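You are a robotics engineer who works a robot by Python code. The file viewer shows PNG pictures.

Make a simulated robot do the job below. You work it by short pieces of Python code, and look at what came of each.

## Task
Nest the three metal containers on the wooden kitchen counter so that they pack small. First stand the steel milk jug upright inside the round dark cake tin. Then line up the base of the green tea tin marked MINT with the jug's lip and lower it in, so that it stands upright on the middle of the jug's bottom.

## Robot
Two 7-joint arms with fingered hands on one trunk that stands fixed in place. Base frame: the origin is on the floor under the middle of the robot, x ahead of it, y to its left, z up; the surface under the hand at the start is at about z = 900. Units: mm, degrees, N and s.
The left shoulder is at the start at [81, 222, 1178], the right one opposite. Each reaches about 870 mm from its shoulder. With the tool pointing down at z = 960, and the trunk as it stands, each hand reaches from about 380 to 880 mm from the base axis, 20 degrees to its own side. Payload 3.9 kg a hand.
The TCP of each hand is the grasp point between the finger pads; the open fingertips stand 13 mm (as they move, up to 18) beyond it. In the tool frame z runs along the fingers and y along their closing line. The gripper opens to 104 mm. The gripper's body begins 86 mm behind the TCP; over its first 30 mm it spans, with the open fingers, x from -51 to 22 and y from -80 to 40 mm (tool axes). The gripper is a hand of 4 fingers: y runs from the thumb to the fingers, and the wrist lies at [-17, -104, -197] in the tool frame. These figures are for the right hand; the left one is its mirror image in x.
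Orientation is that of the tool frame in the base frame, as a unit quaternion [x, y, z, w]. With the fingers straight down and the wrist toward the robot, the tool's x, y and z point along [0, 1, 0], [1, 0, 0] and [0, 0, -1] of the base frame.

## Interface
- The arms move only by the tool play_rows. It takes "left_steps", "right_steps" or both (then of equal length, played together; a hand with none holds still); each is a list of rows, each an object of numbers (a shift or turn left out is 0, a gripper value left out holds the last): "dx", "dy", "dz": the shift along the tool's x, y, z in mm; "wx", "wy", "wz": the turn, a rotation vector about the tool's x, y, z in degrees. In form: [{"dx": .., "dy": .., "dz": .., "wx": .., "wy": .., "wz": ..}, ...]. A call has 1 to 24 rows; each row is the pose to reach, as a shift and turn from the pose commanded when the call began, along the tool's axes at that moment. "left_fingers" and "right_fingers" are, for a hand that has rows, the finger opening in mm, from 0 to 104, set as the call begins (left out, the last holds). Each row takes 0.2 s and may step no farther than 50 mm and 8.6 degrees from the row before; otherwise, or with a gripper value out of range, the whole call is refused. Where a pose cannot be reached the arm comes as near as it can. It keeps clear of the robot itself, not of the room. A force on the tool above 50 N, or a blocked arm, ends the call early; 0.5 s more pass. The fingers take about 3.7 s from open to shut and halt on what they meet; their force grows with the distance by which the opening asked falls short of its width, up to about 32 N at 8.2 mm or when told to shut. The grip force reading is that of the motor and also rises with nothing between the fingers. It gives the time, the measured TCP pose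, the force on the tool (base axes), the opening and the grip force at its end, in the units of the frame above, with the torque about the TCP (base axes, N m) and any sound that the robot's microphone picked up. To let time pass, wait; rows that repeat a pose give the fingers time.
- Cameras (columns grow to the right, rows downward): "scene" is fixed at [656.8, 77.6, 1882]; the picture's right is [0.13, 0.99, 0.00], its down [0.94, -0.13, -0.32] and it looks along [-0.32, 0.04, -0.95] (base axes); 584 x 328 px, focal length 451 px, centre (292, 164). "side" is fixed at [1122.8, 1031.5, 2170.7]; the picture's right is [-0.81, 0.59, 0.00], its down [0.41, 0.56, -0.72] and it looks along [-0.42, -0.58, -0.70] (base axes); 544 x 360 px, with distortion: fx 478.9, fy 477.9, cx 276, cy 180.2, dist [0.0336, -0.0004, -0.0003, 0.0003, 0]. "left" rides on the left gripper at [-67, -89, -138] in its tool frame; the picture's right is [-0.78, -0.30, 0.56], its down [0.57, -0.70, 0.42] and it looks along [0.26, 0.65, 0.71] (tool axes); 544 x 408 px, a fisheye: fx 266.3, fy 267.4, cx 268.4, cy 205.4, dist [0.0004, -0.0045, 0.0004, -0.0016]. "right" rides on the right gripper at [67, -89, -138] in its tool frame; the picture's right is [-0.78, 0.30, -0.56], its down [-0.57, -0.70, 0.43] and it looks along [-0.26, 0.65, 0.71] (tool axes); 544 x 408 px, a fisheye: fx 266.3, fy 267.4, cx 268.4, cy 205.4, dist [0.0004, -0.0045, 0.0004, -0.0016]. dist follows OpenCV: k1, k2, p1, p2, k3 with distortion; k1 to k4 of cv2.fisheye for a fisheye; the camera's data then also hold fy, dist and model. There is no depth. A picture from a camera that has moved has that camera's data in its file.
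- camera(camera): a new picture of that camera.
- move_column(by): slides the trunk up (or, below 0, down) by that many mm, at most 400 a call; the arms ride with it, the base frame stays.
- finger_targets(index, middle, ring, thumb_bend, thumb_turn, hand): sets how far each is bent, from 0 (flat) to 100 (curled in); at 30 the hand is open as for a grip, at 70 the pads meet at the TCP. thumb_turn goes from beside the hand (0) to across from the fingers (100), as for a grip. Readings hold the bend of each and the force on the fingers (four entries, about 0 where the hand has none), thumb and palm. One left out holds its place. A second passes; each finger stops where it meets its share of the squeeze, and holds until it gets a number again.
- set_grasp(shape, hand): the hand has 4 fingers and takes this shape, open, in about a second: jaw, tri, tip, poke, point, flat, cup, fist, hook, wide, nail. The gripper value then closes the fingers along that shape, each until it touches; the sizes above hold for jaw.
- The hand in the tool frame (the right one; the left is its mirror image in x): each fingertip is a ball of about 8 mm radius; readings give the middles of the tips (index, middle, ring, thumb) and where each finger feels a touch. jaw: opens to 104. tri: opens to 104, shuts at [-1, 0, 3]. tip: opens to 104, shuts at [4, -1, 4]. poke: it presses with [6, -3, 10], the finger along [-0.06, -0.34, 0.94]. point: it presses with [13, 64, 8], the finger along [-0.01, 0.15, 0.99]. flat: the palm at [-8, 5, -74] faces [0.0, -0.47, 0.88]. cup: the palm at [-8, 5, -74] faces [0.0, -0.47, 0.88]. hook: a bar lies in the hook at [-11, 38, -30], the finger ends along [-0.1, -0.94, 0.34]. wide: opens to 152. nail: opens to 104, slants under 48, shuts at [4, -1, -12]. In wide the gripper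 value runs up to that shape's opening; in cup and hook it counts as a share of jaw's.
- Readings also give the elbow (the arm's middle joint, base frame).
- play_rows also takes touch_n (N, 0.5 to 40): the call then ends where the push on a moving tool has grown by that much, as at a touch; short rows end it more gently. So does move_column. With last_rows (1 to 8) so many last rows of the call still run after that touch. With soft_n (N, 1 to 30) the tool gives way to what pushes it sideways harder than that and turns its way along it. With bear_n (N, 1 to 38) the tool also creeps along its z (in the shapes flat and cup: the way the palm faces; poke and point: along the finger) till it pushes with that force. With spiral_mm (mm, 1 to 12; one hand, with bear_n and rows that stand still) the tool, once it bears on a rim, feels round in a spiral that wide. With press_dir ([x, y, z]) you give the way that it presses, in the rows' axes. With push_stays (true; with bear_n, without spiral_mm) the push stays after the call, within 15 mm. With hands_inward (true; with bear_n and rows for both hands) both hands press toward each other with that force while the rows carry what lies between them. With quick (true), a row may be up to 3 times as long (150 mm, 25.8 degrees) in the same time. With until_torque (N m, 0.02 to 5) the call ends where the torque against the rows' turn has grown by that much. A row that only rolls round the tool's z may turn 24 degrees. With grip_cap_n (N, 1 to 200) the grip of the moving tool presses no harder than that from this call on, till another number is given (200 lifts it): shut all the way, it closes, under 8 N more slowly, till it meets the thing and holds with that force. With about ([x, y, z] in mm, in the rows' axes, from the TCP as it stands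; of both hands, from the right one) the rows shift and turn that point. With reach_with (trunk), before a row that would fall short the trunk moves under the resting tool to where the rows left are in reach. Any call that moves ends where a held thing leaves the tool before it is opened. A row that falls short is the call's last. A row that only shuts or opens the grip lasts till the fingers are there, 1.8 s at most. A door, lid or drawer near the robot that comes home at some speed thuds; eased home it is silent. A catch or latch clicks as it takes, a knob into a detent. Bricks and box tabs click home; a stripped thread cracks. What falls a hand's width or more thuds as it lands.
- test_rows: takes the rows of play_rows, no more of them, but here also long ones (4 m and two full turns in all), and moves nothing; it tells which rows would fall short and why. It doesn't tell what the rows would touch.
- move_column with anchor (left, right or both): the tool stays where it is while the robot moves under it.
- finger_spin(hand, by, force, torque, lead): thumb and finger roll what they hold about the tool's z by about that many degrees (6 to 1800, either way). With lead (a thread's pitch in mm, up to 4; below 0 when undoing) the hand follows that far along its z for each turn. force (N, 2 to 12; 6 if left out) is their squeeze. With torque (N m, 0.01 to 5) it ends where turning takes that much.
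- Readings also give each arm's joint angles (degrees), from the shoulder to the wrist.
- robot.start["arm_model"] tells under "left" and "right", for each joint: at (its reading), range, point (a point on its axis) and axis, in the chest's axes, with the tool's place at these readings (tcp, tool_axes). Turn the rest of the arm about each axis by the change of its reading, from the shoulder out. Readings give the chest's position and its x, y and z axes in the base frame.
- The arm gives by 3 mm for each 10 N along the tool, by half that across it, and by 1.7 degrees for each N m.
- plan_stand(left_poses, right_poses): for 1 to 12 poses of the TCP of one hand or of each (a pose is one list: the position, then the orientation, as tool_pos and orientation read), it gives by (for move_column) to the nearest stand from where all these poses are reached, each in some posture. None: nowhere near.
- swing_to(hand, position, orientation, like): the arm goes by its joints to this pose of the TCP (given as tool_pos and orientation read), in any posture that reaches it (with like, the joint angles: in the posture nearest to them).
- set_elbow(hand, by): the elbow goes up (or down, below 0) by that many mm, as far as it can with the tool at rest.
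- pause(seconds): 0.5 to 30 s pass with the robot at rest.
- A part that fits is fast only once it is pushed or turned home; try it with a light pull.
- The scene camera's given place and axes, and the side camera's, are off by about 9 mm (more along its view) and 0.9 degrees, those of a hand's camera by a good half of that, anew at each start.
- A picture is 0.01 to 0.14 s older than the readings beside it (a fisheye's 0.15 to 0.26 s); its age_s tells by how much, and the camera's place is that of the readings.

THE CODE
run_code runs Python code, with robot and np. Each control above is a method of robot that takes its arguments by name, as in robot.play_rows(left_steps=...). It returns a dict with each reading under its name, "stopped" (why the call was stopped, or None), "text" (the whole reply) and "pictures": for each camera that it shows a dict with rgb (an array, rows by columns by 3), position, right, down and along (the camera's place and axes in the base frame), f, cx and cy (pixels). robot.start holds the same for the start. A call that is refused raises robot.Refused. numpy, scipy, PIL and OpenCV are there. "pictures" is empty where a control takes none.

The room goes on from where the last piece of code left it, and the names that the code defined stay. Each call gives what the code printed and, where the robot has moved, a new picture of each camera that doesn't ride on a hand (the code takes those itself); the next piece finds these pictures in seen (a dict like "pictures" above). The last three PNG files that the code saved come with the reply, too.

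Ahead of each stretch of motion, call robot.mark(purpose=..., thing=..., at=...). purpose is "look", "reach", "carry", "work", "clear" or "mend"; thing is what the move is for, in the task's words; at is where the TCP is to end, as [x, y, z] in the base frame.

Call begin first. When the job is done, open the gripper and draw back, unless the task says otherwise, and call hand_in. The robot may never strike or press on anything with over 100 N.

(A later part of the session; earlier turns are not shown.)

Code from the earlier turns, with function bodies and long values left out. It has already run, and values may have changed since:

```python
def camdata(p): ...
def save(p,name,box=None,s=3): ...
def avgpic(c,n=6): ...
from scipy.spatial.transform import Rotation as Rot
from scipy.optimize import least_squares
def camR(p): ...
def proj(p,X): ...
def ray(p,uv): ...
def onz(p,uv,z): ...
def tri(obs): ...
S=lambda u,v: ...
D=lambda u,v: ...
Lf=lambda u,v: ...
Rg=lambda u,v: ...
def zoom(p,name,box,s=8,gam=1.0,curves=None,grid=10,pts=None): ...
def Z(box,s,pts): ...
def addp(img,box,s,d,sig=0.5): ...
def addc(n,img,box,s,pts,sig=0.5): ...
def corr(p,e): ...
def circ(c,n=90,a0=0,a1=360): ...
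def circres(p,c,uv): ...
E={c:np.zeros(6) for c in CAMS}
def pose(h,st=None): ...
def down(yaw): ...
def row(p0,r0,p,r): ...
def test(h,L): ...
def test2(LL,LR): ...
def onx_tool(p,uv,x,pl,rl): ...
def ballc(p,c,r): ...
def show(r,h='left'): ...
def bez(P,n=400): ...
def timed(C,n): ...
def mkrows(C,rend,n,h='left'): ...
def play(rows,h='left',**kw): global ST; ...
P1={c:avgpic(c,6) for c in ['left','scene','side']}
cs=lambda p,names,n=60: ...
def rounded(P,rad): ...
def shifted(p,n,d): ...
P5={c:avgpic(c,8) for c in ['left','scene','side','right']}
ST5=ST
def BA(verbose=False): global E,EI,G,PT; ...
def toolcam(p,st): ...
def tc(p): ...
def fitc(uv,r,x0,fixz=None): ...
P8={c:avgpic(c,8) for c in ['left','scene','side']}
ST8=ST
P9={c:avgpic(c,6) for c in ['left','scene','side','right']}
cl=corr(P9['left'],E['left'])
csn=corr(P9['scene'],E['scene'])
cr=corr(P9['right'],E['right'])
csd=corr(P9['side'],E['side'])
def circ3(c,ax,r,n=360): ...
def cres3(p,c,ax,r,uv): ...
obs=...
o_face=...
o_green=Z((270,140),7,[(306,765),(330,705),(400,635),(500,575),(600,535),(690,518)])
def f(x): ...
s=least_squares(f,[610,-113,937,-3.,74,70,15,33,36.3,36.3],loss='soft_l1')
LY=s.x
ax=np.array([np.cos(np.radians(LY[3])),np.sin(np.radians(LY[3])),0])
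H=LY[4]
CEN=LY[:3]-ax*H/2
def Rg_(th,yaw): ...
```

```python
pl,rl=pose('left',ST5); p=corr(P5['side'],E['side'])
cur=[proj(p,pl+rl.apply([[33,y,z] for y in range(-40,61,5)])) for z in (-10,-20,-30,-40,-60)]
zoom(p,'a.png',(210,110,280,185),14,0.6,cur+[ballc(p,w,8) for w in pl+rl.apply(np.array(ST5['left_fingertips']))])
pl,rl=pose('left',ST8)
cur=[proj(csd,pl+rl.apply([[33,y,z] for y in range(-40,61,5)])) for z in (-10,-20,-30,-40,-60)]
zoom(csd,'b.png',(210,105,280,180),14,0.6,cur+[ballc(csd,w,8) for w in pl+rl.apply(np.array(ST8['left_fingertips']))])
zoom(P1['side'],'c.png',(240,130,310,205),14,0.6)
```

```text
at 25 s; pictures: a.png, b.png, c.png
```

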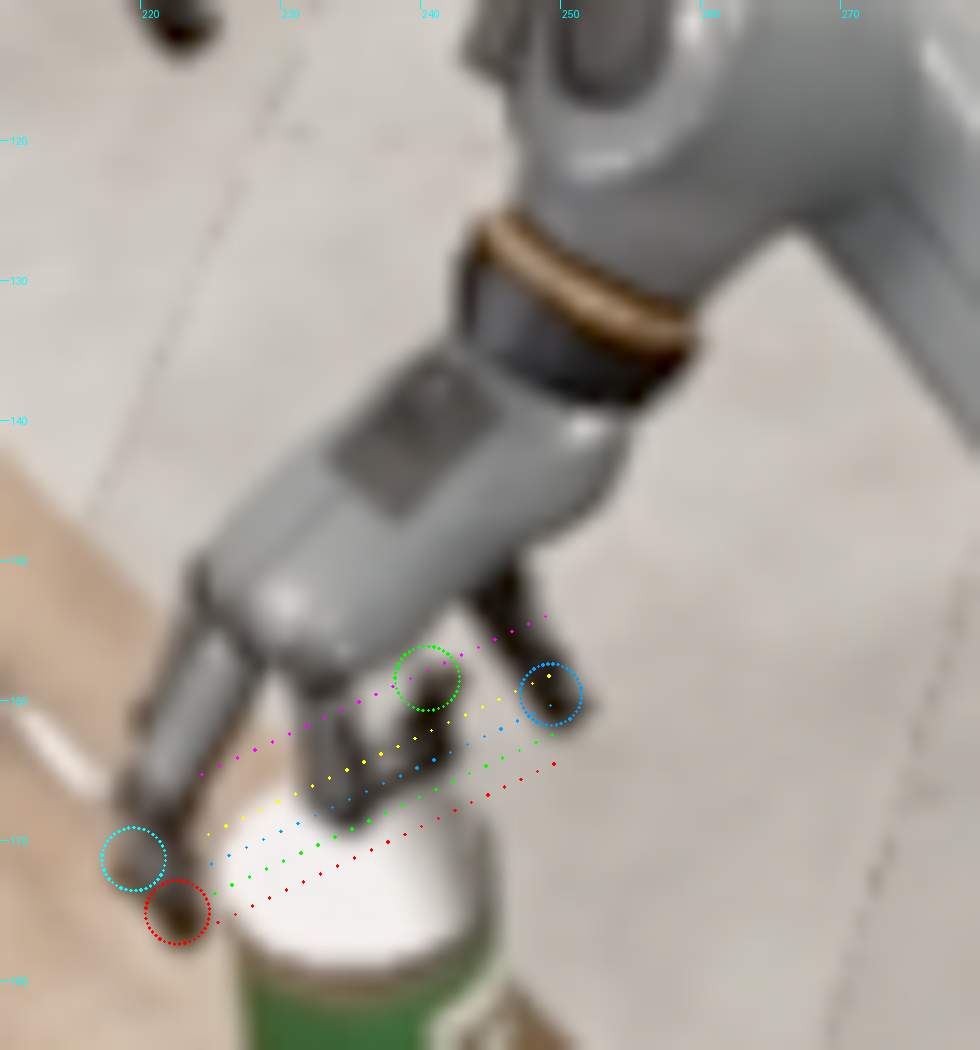

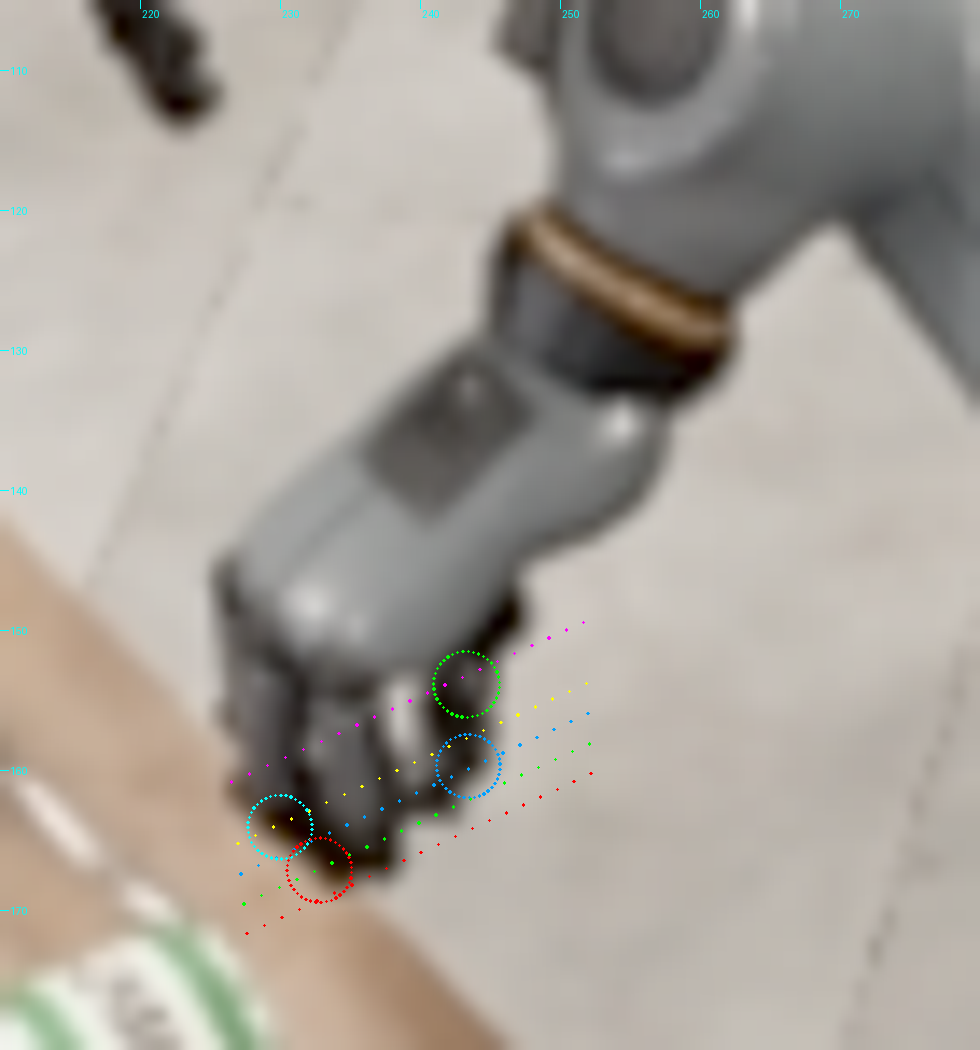

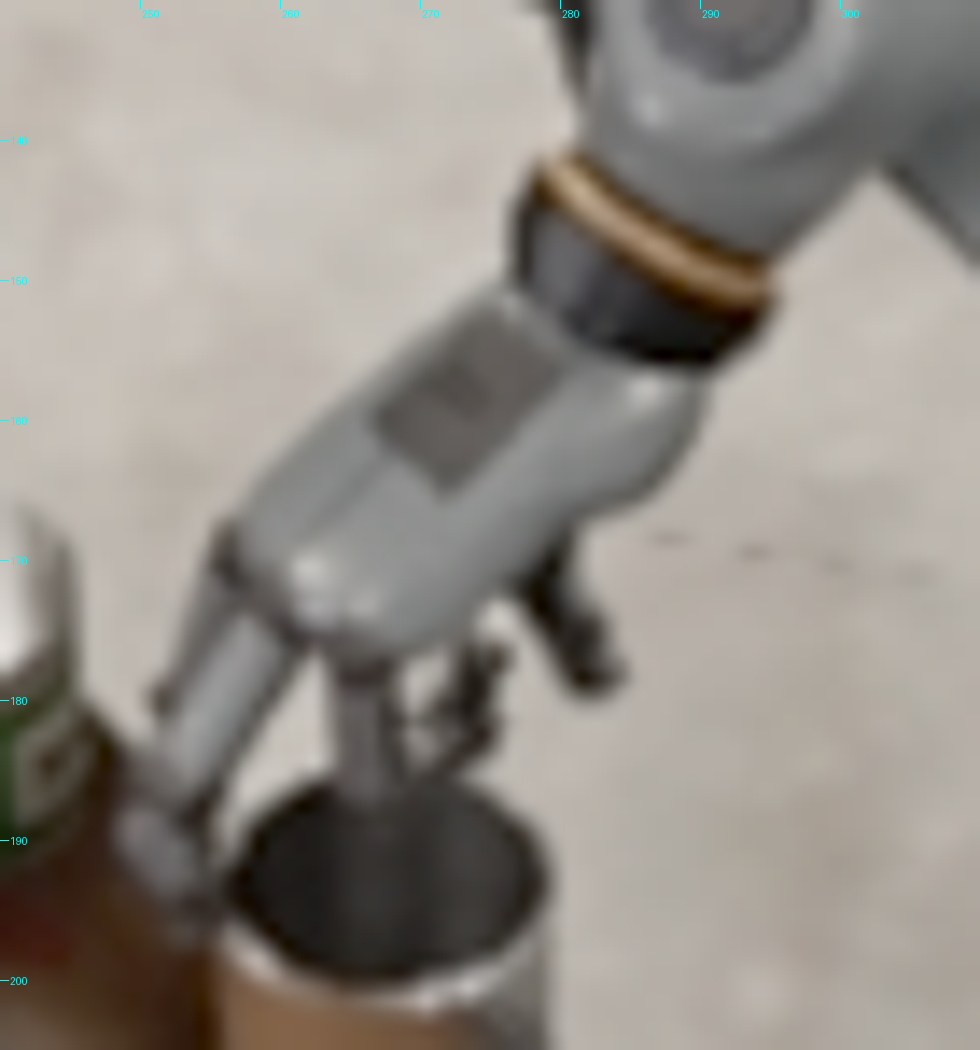

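```python
rr_=robot.camera(camera='left'); print({k:rr_.get(k) for k in ['left_tool_pos','left_orientation','left_grip_width']})
if rr_.get('left_tool_pos') is not None: ST=rr_
TH=18; YW=LY[3]
RG=Rg_(TH,YW); a=RG.apply([0,0,1]); GP=LY[:3]-ax*24; GP[2]=936.5; PG=GP-a*62
p0,r0=pose('left')
rows=mkrows(bez([p0,[570,-100,1050],PG-a*35,PG]),RG,18)
t=robot.test_rows(left_steps=rows)['text']; print(GP,PG,t)
if t.startswith('every'):
    robot.mark(purpose='mend',thing='green tea tin marked MINT',at=GP.round().tolist())
    r=play(rows,left_fingers=104); print(r['left_elbow'])
    P10={c:avgpic(c,4) for c in ['left','side','right']}
    p=corr(P10['left'],E['left']); zoom(p,'a.png',(0,0,544,408),2.4,0.9,[proj(p,circ3(LY[:3]-k*ax,ax,36.3,60)) for k in(0,70)],grid=50)
    zoom(P10['side'],'b.png',(150,110,330,260),6,0.8)
    zoom(P10['right'],'c.png',(0,130,300,380),4,0.8)
```

```text
{'left_tool_pos': None, 'left_orientation': None, 'left_grip_width': None}
[ 588.49 -112.66  936.5 ] [ 607.62 -113.73  995.47] every row is in reach
left fingertips at the last pose, as now bent (base frame): [[597.0, -127.0, 994.0], [615.0, -126.0, 988.0], [652.0, -111.0, 1037.0], [606.0, -104.0, 992.0]]
stopped None t 28.7
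  tool_pos [605.9, -116.3, 995.2]
  orientation [0.987, -0.029, -0.156, -0.004]
  wrist_force [0.0, -0.6, -0.6]
  wrist_torque [-0.01, 0.01, -0.01]
  grip_width 96.8
  gripper_force 0.1
  bend [30.0, 30.0, 95.0, 35.0, 98.0]
  finger forces [0.0, 0.0, 0.0, 0.1, 0.1, 0.0]
  fingertips [[-11.6, 58.7, 3.1], [10.5, 60.4, 4.3], [29.9, -7.8, -54.0], [0.0, -60.0, 1.2]]
  joint angles [88.9, 3.2, -43.6, 26.1, 100.5, -89.6, -48.8]
 | left_shape: tri
 | left joints allow a turn about the tool's z of: [0.0, -140.0]
[364.5, 125.1, 1183.4]
at 35 s; pictures: scene, side, a.png, b.png, c.png
```

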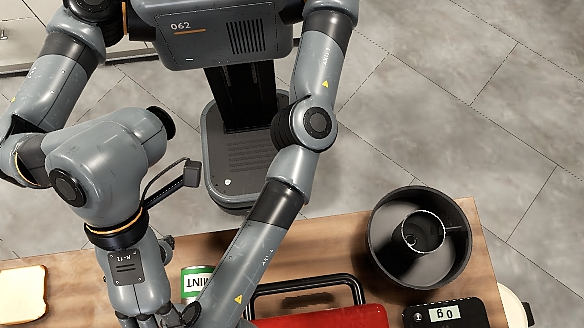

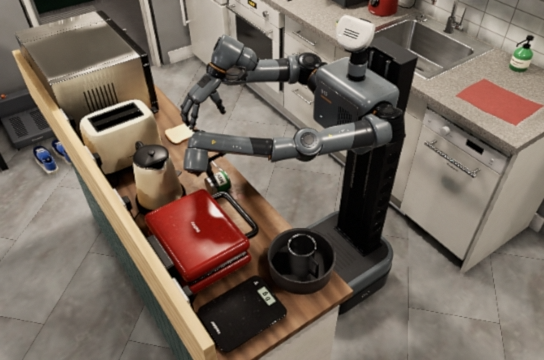

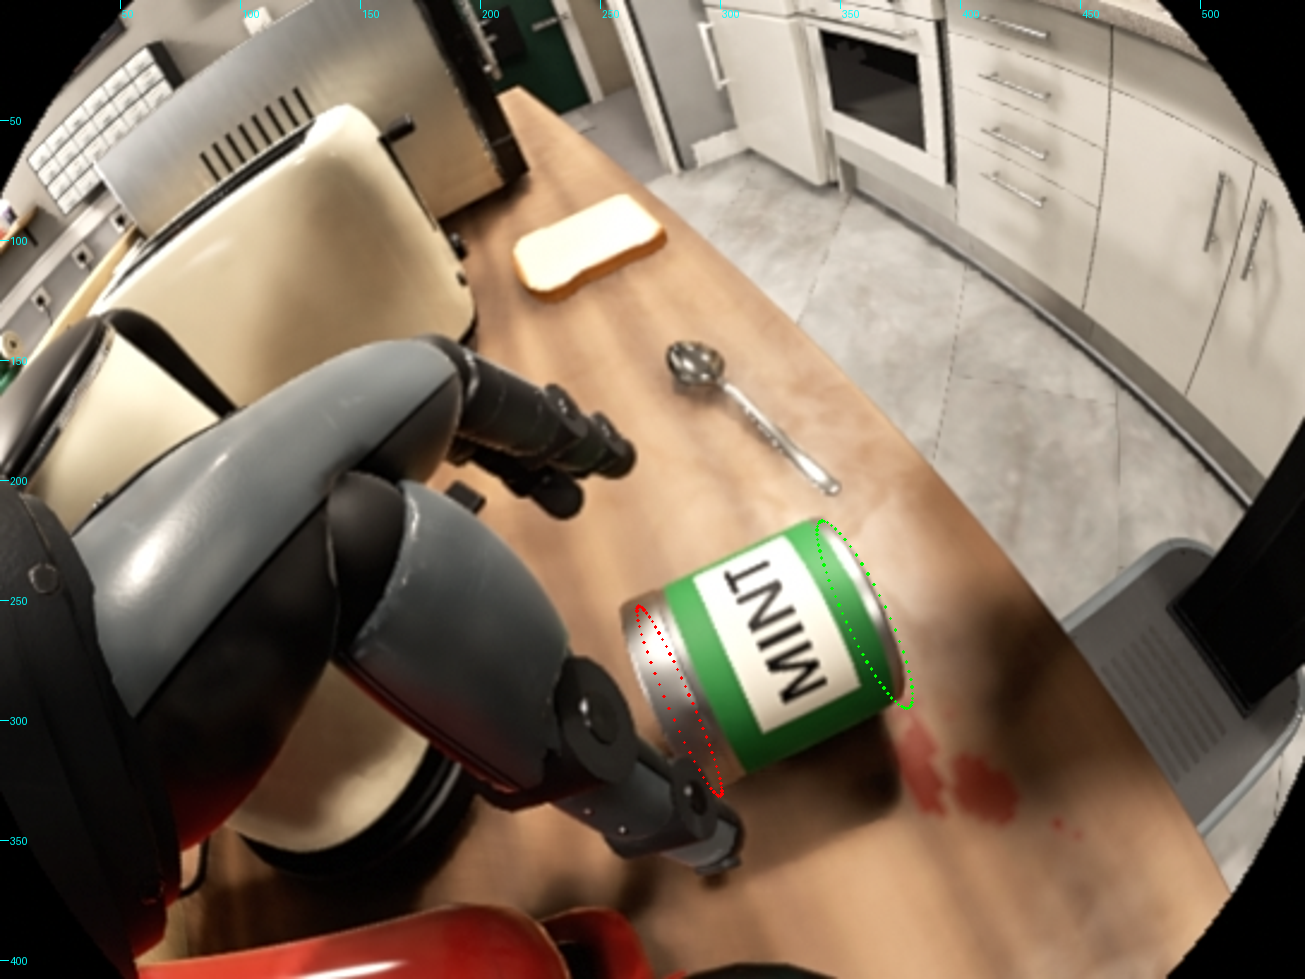

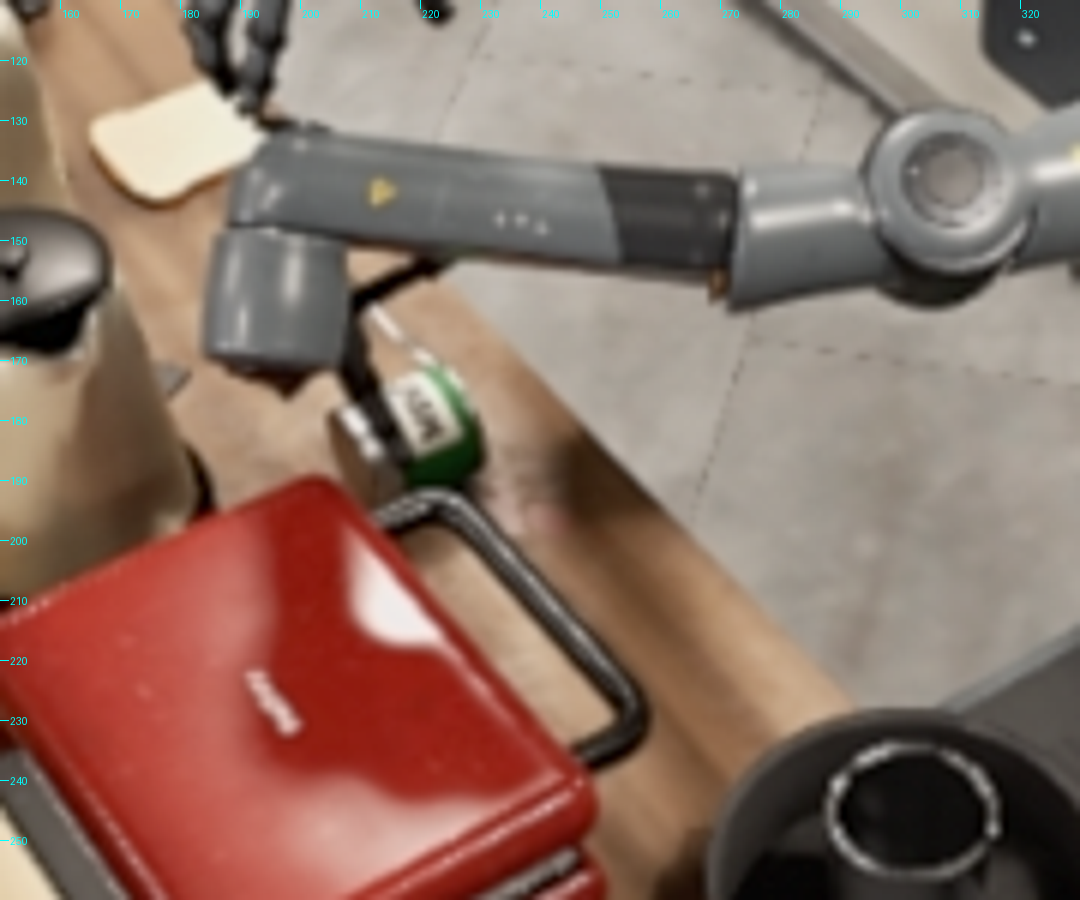

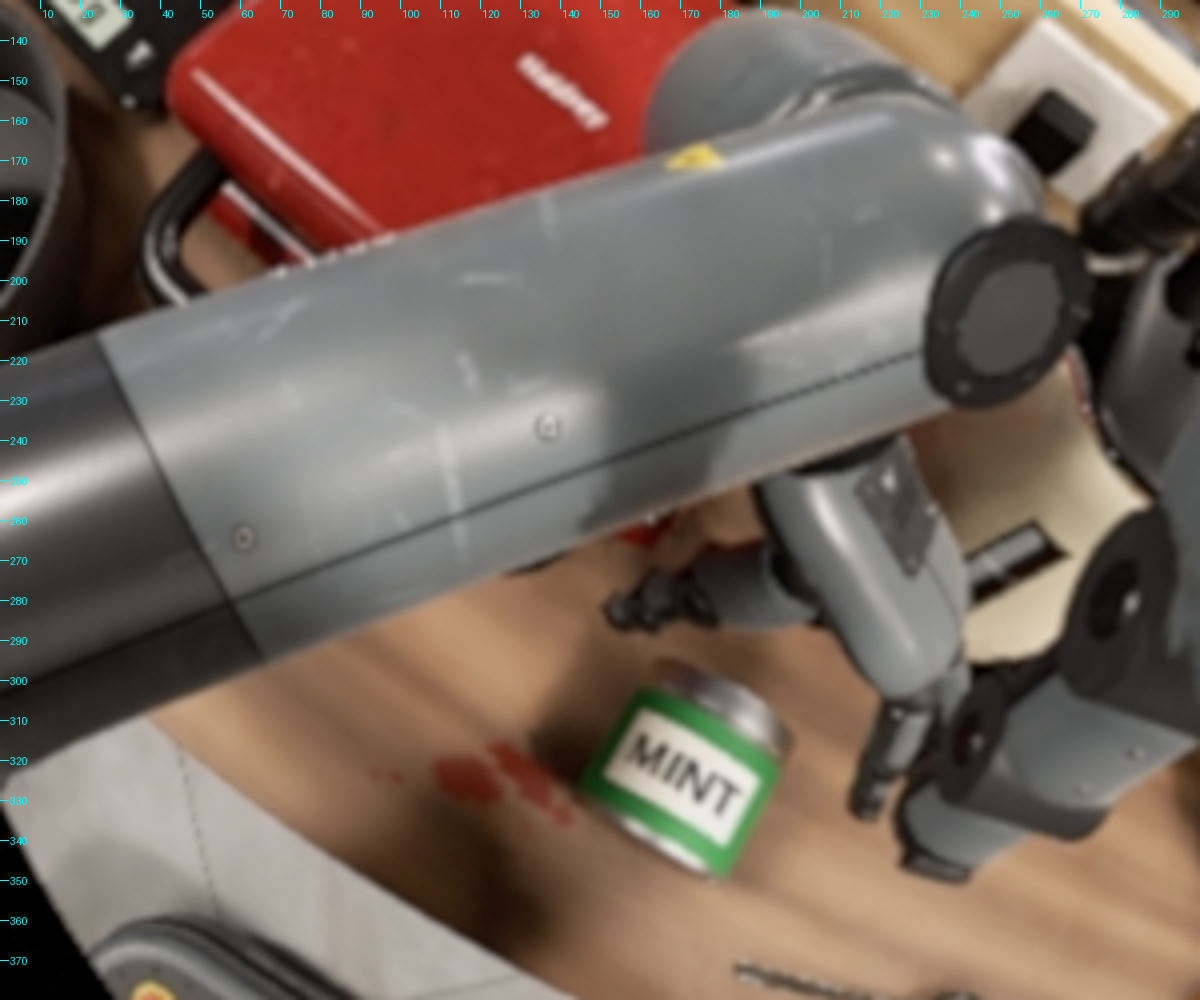

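```python
P11={c:avgpic(c,1) for c in ['left','right']}
zoom(P11['left'],'a.png',(245,200,395,345),7,0.9)
zoom(P10['left'],'b.png',(245,200,395,345),7,0.9)
im=np.hstack([P['right']['rgb'][285:360,135:215] for P in (P9,P10,P11)]); save(im,'c.png',None,6)
```

```text
at 37 s; pictures: a.png, b.png, c.png
```

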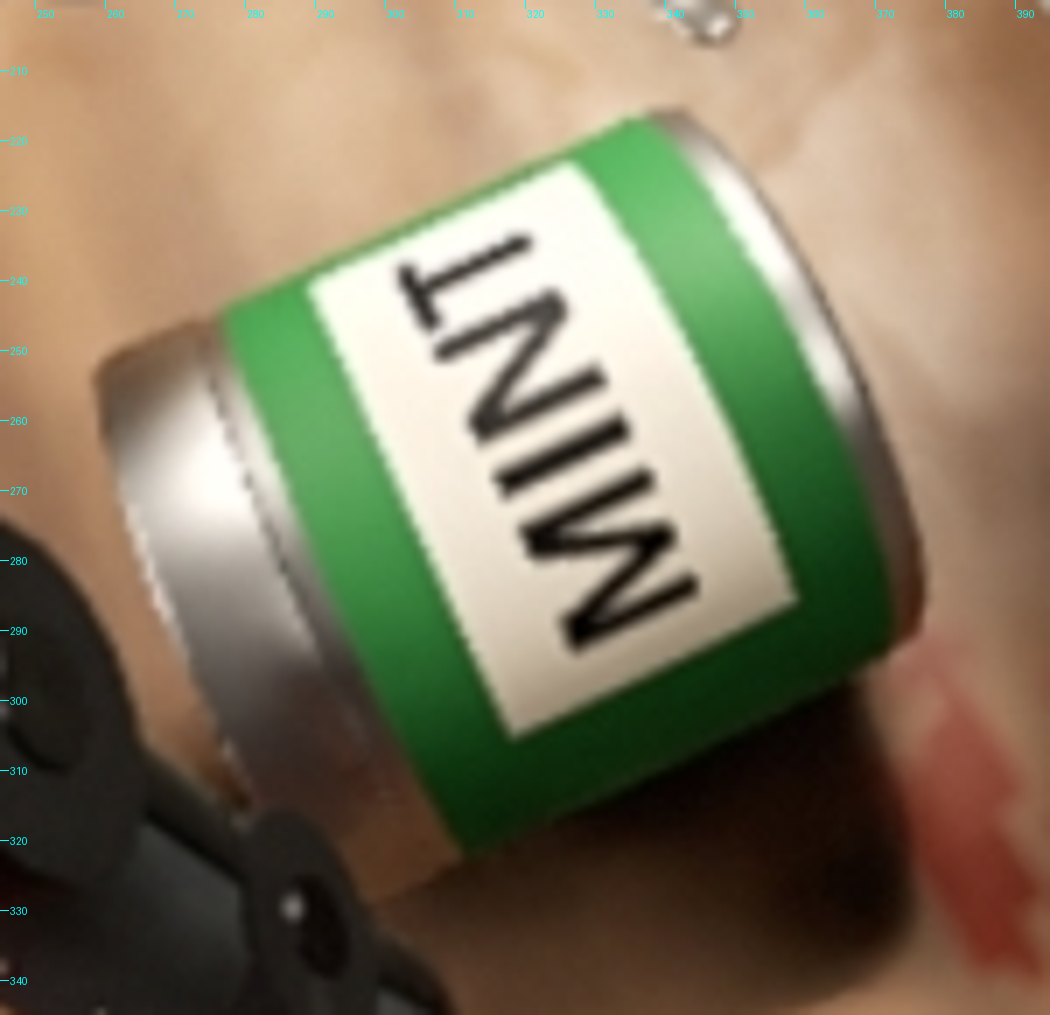

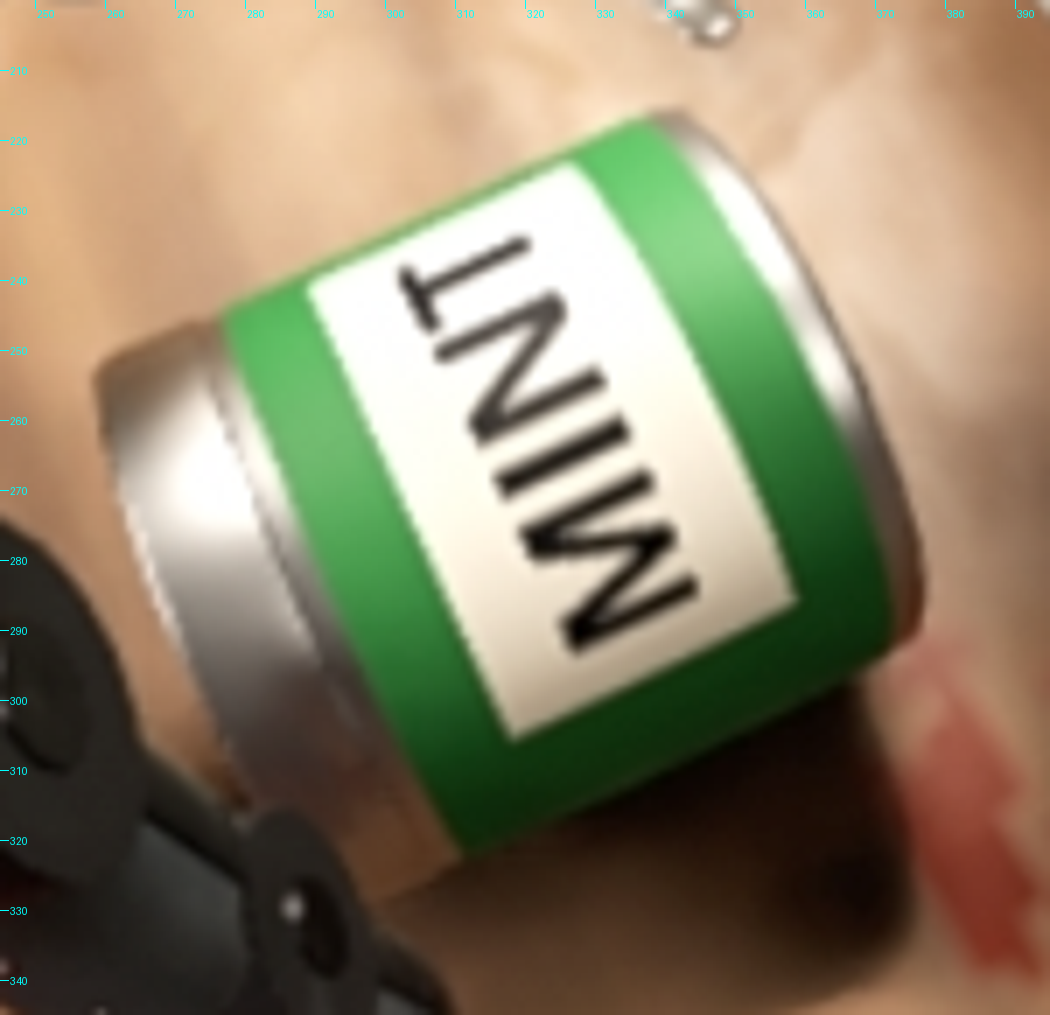

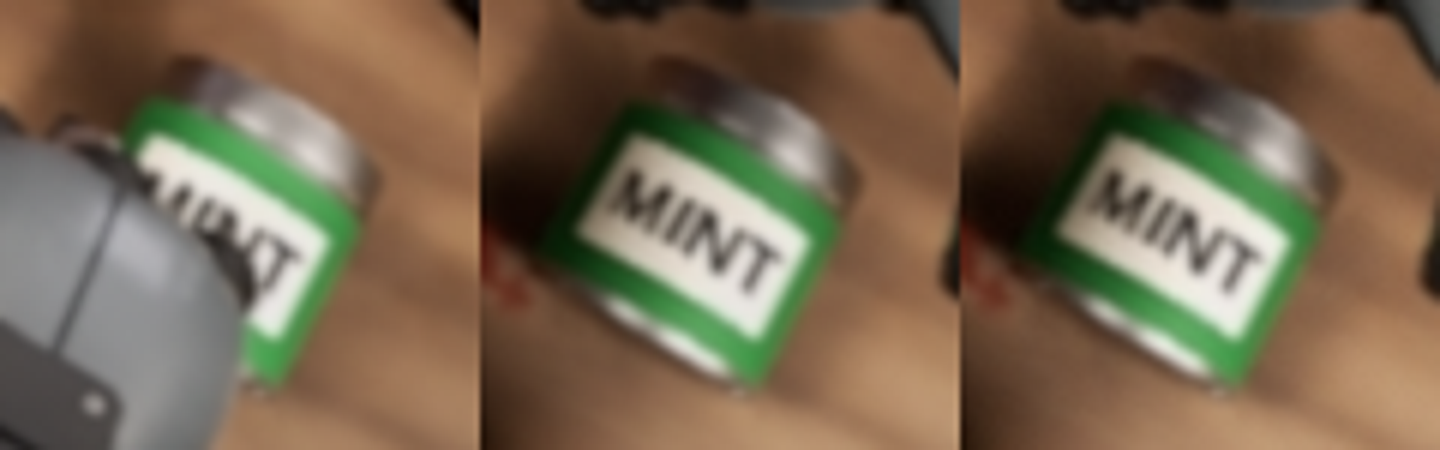

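```python
def basecam(p,st=None):
    pl,rl=pose('left',st); q=tc(p); q['position']=pl+rl.apply(q['position'])
    for k in ['right','down','along']: q[k]=rl.apply(q[k])
    return q
cl=basecam(P11['left']); B=(245,200)
def sil(p,uvs,c,ax,r):
    out=[]
    for d in ray(p,uvs):
        n=np.cross(d,ax); n/=np.linalg.norm(n); out.append(abs((c-p['position'])@n)-r)
    return np.array(out)
def f(x):
    ax=np.array([np.cos(np.radians(x[3])),np.sin(np.radians(x[3])),0]); top=x[:3]; H,Hg,Hl=x[4:]
    r=[cres3(cl,top-0.7*ax,ax,36.5,Z(B,7,[(93,385),(112,480),(150,590),(200,700),(240,790)])),
       cres3(cl,top-Hl*ax,ax,36,Z(B,7,[(225,330),(260,440),(320,580),(390,720),(460,850)])),
       cres3(cl,top-Hg*ax,ax,36,Z(B,7,[(665,130),(740,240),(820,390),(870,520),(892,620)])),
       cres3(cl,top-(H-1)*ax,ax,35.7,Z(B,7,[(690,115),(770,220),(850,360),(905,500),(926,590)])),
       sil(cl,Z(B,7,[(230,308),(430,212),(630,117),(480,855),(680,757),(885,658)]),top,ax,36)*1.3,[(x[2]-936.5)/2]]
    return np.concatenate(r)
s=least_squares(f,[615,-114,936,-3.,74,70,15],loss='soft_l1'); LY2=s.x; print(LY2,np.sqrt(np.mean(s.fun**2)))
```

```text
[ 616.49 -118.06  937.41   -2.88   76.07   70.87   17.06] 0.31737535990260063
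at 37 s; pictures: none, as the robot has not moved
```

```python
ax=np.array([np.cos(np.radians(-3)),np.sin(np.radians(-3)),0]); RG=Rg_(TH,-3); a=RG.apply([0,0,1])
GP=np.array([592,-116,935.])
p0,r0=pose('left')
rows=mkrows(bez([p0,GP-a*35,GP]),RG,7)
robot.mark(purpose='mend',thing='green tea tin marked MINT',at=GP.tolist())
r=play(rows,touch_n=6)
if r['stopped'] is None:
    r=play([{}],left_fingers=0,grip_cap_n=12)
P12={c:avgpic(c,1) for c in ['left','right']}; ST12=ST
p=basecam(P12['left']); zoom(p,'a.png',(150,120,420,380),4,0.8,[proj(p,circ3(LY2[:3]-k*ax,ax,36.3,60)) for k in(0,71)],grid=50)
zoom(P12['right'],'c.png',(100,220,260,380),6,0.8)
```

```text
stopped None t 40.9
  tool_pos [592.8, -116.9, 934.1]
  orientation [0.987, -0.025, -0.156, -0.005]
  wrist_force [-0.3, 0.3, 0.0]
  wrist_torque [0.02, -0.02, 0.01]
  grip_width 96.8
  gripper_force 0.0
  bend [30.0, 30.0, 95.0, 35.0, 98.0]
  finger forces [0.1, 0.1, 0.0, 0.0, 0.0, 0.0]
  fingertips [[-11.6, 58.7, 3.1], [10.5, 60.4, 4.3], [29.9, -7.8, -54.0], [0.0, -60.0, 1.2]]
  joint angles [79.1, 7.9, -50.3, 40.8, 102.0, -82.8, -44.9]
 | left_shape: tri
 | left joints allow a turn about the tool's z of: [0.0, -140.0]
stopped None t 43.3
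  tool_pos [593.1, -116.6, 934.0]
  orientation [0.987, -0.025, -0.156, -0.006]
  wrist_force [-0.6, -0.5, -0.5]
  wrist_torque [0.0, 0.03, 0.01]
  grip_width 65.3
  gripper_force 12.6
  bend [44.0, 44.0, 99.0, 46.0, 100.0]
  finger forces [6.1, 5.4, 0.0, 0.1, 11.5, 0.1]
  fingertips [[-10.7, 41.7, 4.0], [10.5, 42.4, 4.8], [29.5, -6.7, -60.2], [0.8, -39.6, 3.4]]
  joint angles [79.2, 7.9, -50.4, 40.7, 102.0, -82.8, -45.0]
 | left_mean force: [0.01, -0.16, 0.17]
 | left_shape: tri
 | left_touch: [[-10.1, 36.6, 3.7], [11.7, 36.4, 2.3], -, [0.7, -33.7, 3.2]]
 | left joints allow a turn about the tool's z of: [0.0, -140.0]
at 43 s; pictures: scene, side, a.png, c.png
```

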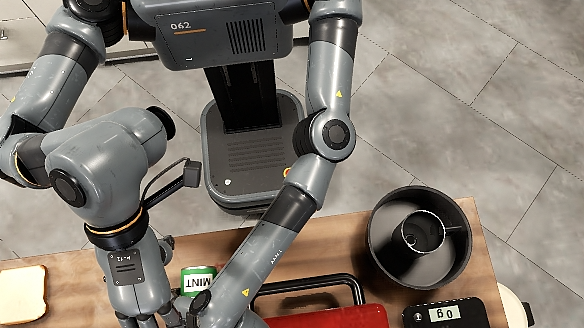

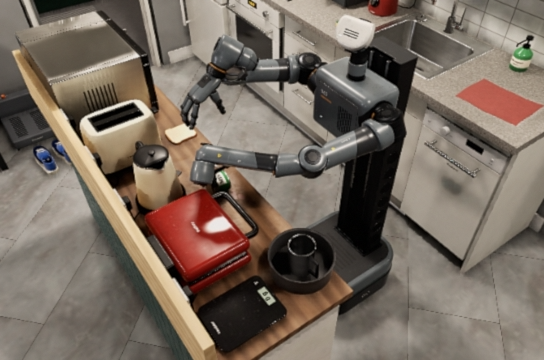

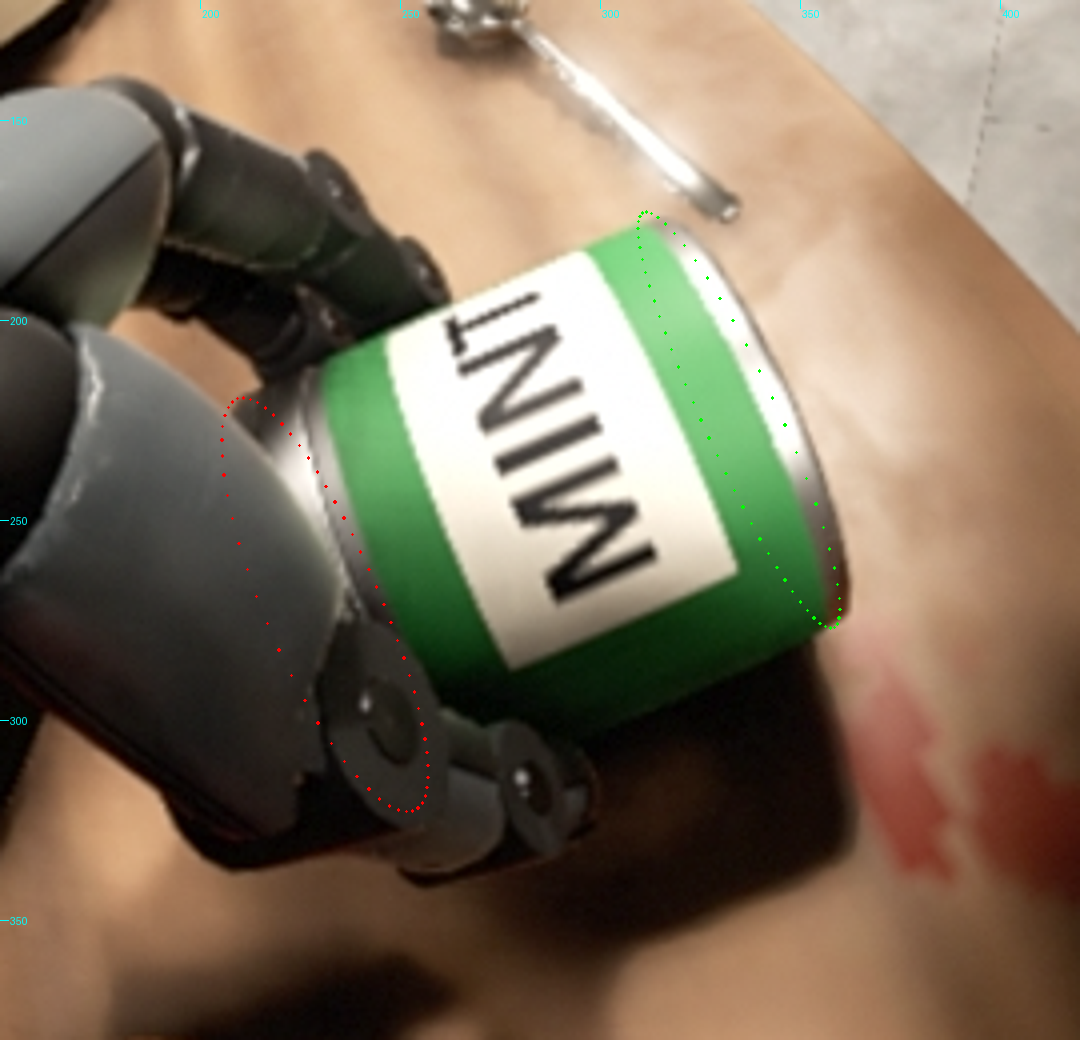

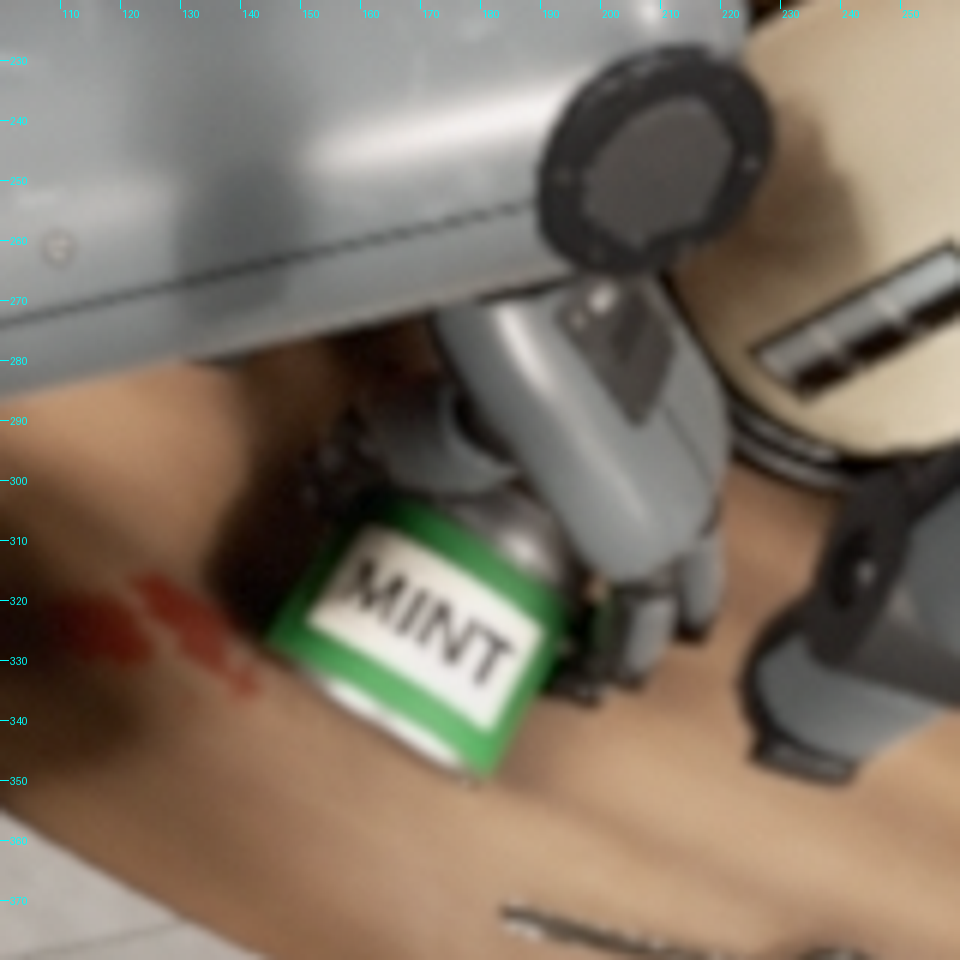

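```python
p0,r0=pose('left'); n=21; rows=[]
T=np.array([528,-85.])
for i in range(1,n+1):
    t=max(0,(i-2)/(n-2)); u=(1-np.cos(np.pi*t))/2; ph=np.radians(90*u)
    lift=12*(1-np.cos(np.pi*min(1,i/5)))/2
    z=p0[2]-33.5+33.5*np.cos(ph)+51.5*np.sin(ph)+lift
    x=p0[0]+(T[0]-p0[0])*u; y=p0[1]+(T[1]-p0[1])*u*u
    Rr=Rg_(TH-90*u,-3+28*u)*RG.inv()*r0
    rows.append(row(p0,r0,[x,y,z],Rr))
t=robot.test_rows(left_steps=rows)['text']; print(t)
if t.startswith('every'):
    robot.mark(purpose='mend',thing='green tea tin marked MINT',at=[528,-85,952])
    r=play(rows); print(r['left_elbow'])
    P13={c:avgpic(c,1) for c in ['left','right','side','scene']}; ST13=ST
    q=basecam(P12['left'],ST12); p=basecam(P13['left'])
    zoom(p,'a.png',(150,120,420,380),4,0.8,[proj(q,circ3(LY2[:3]-k*ax,ax,36.3,60)) for k in(0,71)],grid=50)
    zoom(P13['side'],'b.png',(190,110,320,230),8,0.7)
    zoom(P13['right'],'c.png',(60,250,260,408),5,0.8)
```

```text
every row is in reach
left fingertips at the last pose, as now bent (base frame): [[546.0, -121.0, 953.0], [552.0, -118.0, 974.0], [481.0, -97.0, 1012.0], [513.0, -46.0, 965.0]]
stopped None t 48.0
  tool_pos [529.2, -82.9, 964.0]
  orientation [0.79, 0.179, 0.573, -0.127]
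  wrist_force [0.2, -0.1, -0.6]
  wrist_torque [0.01, 0.0, 0.0]
  grip_width 65.2
  gripper_force 12.1
  bend [44.0, 44.0, 100.0, 46.0, 100.0]
  finger forces [6.4, 4.8, 0.0, 0.0, 11.4, 0.0]
  fingertips [[-10.7, 41.7, 4.0], [10.5, 42.4, 4.8], [29.4, -3.9, -64.6], [0.8, -39.6, 3.4]]
  joint angles [65.0, 27.5, -91.7, 112.7, -15.0, -85.9, 23.9]
 | left_shape: tri
 | left_touch: [[-10.0, 37.2, 4.4], [11.1, 36.0, 2.4], -, [0.8, -33.9, 2.7]]
 | left joints allow a turn about the tool's z of: [150.0, -110.0]
[347.8, 277.0, 1072.6]
at 48 s; pictures: scene, side, a.png, b.png, c.png
```

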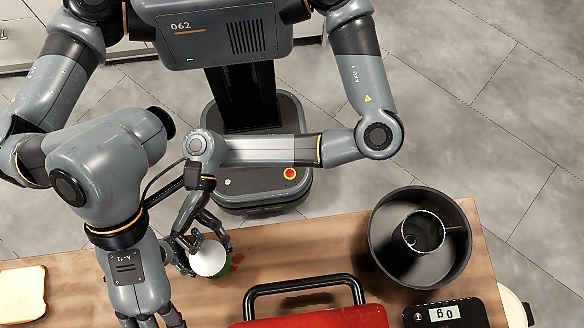

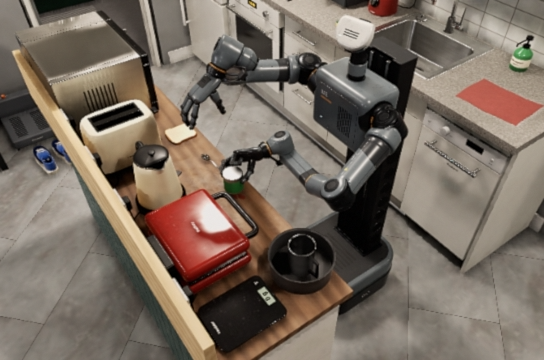

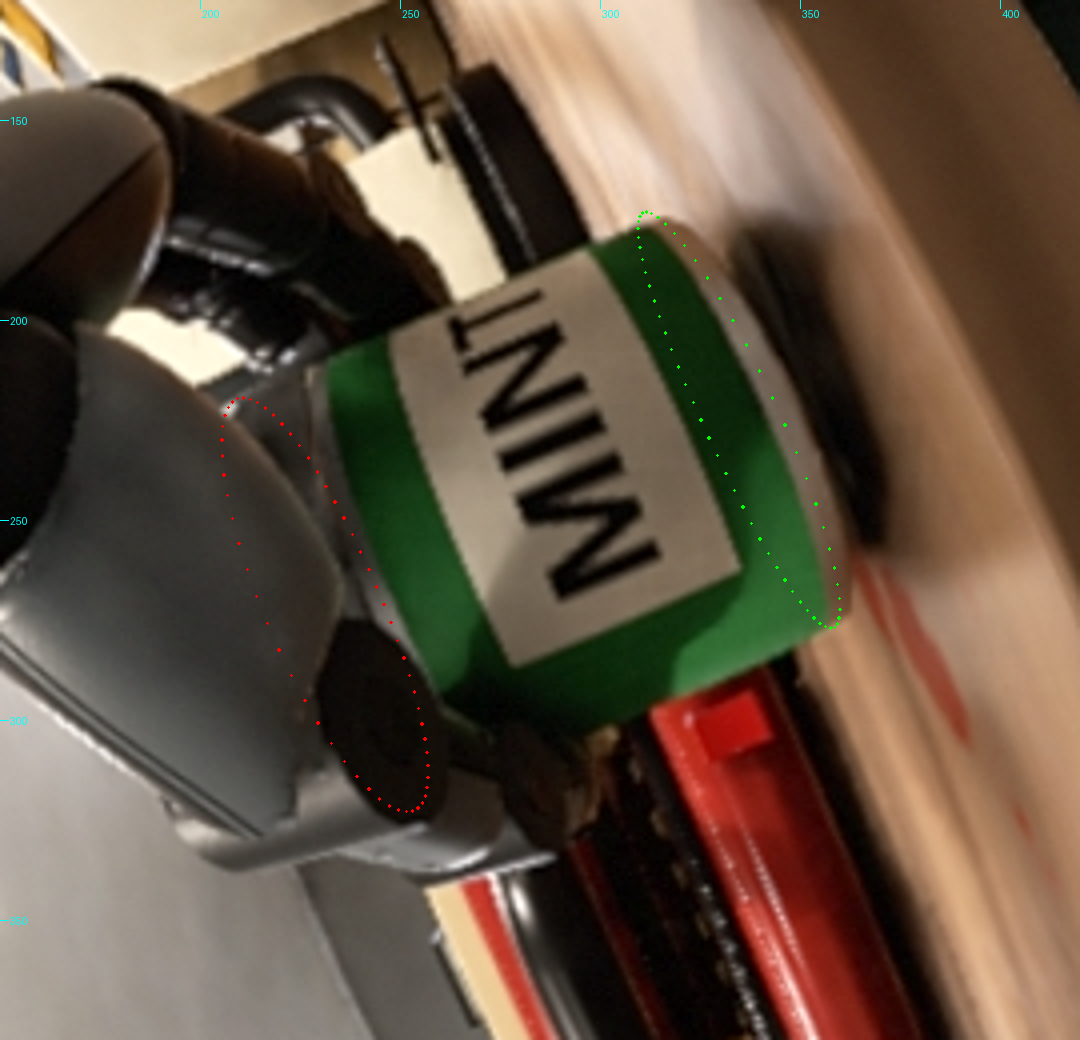

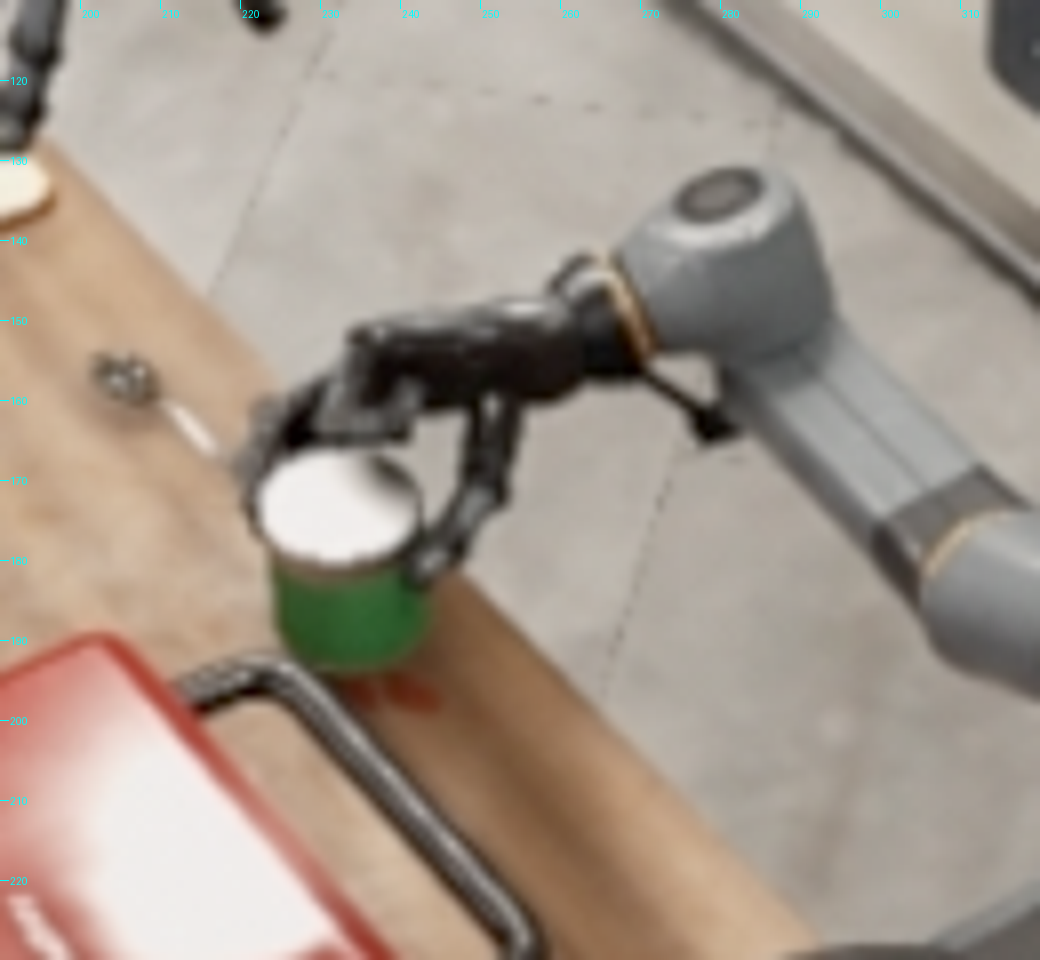

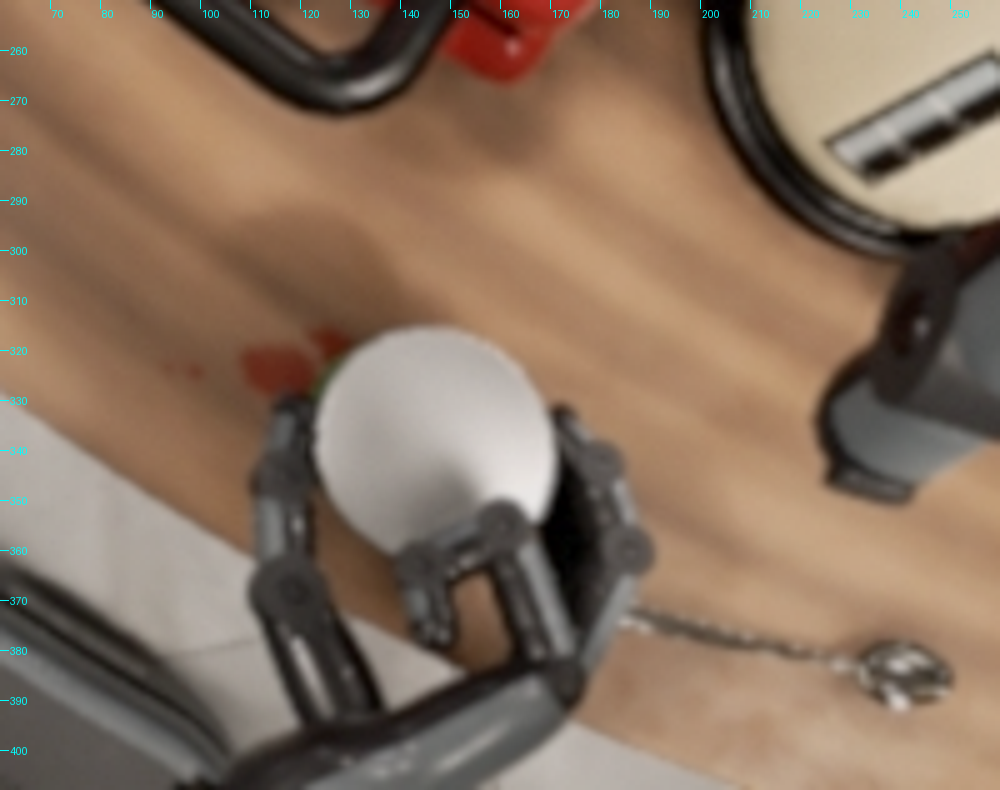

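```python
p0,r0=pose('left')
rows=[row(p0,r0,p0-[0,0,z],r0) for z in [3,6,8,10,11.5,13,14.5,16,17.5]]
r=play(rows,touch_n=2.5)
if r['stopped'] and 'changed by as much' in r['stopped'] and r['left_tool_pos'][2]<956:
    ST14=ST
    r=play([{}],left_fingers=104)
P14={c:avgpic(c,1) for c in ['left','right','scene']}
zoom(P14['left'],'a.png',(150,120,420,380),4,0.8,grid=50)
zoom(P14['right'],'c.png',(90,290,220,408),8,0.8)
```

```text
stopped stopped in row 7 (left hand): the force on the tool changed by as much as was asked; the commanded pose now lies on the row's line, as far along as the tool got t 49.8
  tool_pos [527.4, -84.3, 954.1]
  orientation [0.79, 0.179, 0.572, -0.127]
  wrist_force [-0.4, -0.2, -1.1]
  wrist_torque [0.0, 0.04, 0.01]
  grip_width 65.2
  gripper_force 12.4
  bend [44.0, 44.0, 100.0, 46.0, 100.0]
  finger forces [6.4, 4.9, 0.0, 0.0, 11.5, 0.1]
  fingertips [[-10.7, 41.7, 4.0], [10.5, 42.4, 4.8], [29.4, -3.9, -64.6], [0.8, -39.6, 3.4]]
  joint angles [64.1, 27.0, -92.5, 111.3, -16.1, -85.3, 24.6]
 | left_shape: tri
 | left_touch: [[-10.8, 37.3, 3.8], [11.0, 35.6, 1.9], -, [1.1, -34.2, 2.9]]
 | left joints allow a turn about the tool's z of: [150.0, -110.0]
 | stopped in row 7 (left hand): the force on the tool changed by as much as was asked; the commanded pose now lies on the row's line, as far along as the tool got
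stopped None t 51.6
  tool_pos [527.5, -84.3, 954.0]
  orientation [0.79, 0.179, 0.573, -0.127]
  wrist_force [-0.6, 0.1, -0.3]
  wrist_torque [0.0, -0.03, 0.0]
  grip_width 96.2
  gripper_force 0.0
  bend [30.0, 30.0, 95.0, 36.0, 98.0]
  finger forces [0.1, 0.1, 0.1, 0.1, 0.0, 0.0]
  fingertips [[-12.5, 59.3, 1.8], [11.9, 60.7, 5.0], [29.8, -7.0, -54.2], [0.4, -59.6, 0.7]]
  joint angles [64.1, 26.9, -92.5, 111.3, -16.1, -85.3, 24.6]
 | left_mean force: [0.0, 0.06, -0.13]
 | left_shape: tri
 | left joints allow a turn about the tool's z of: [150.0, -110.0]
at 53 s; pictures: scene, side, a.png, c.png
```

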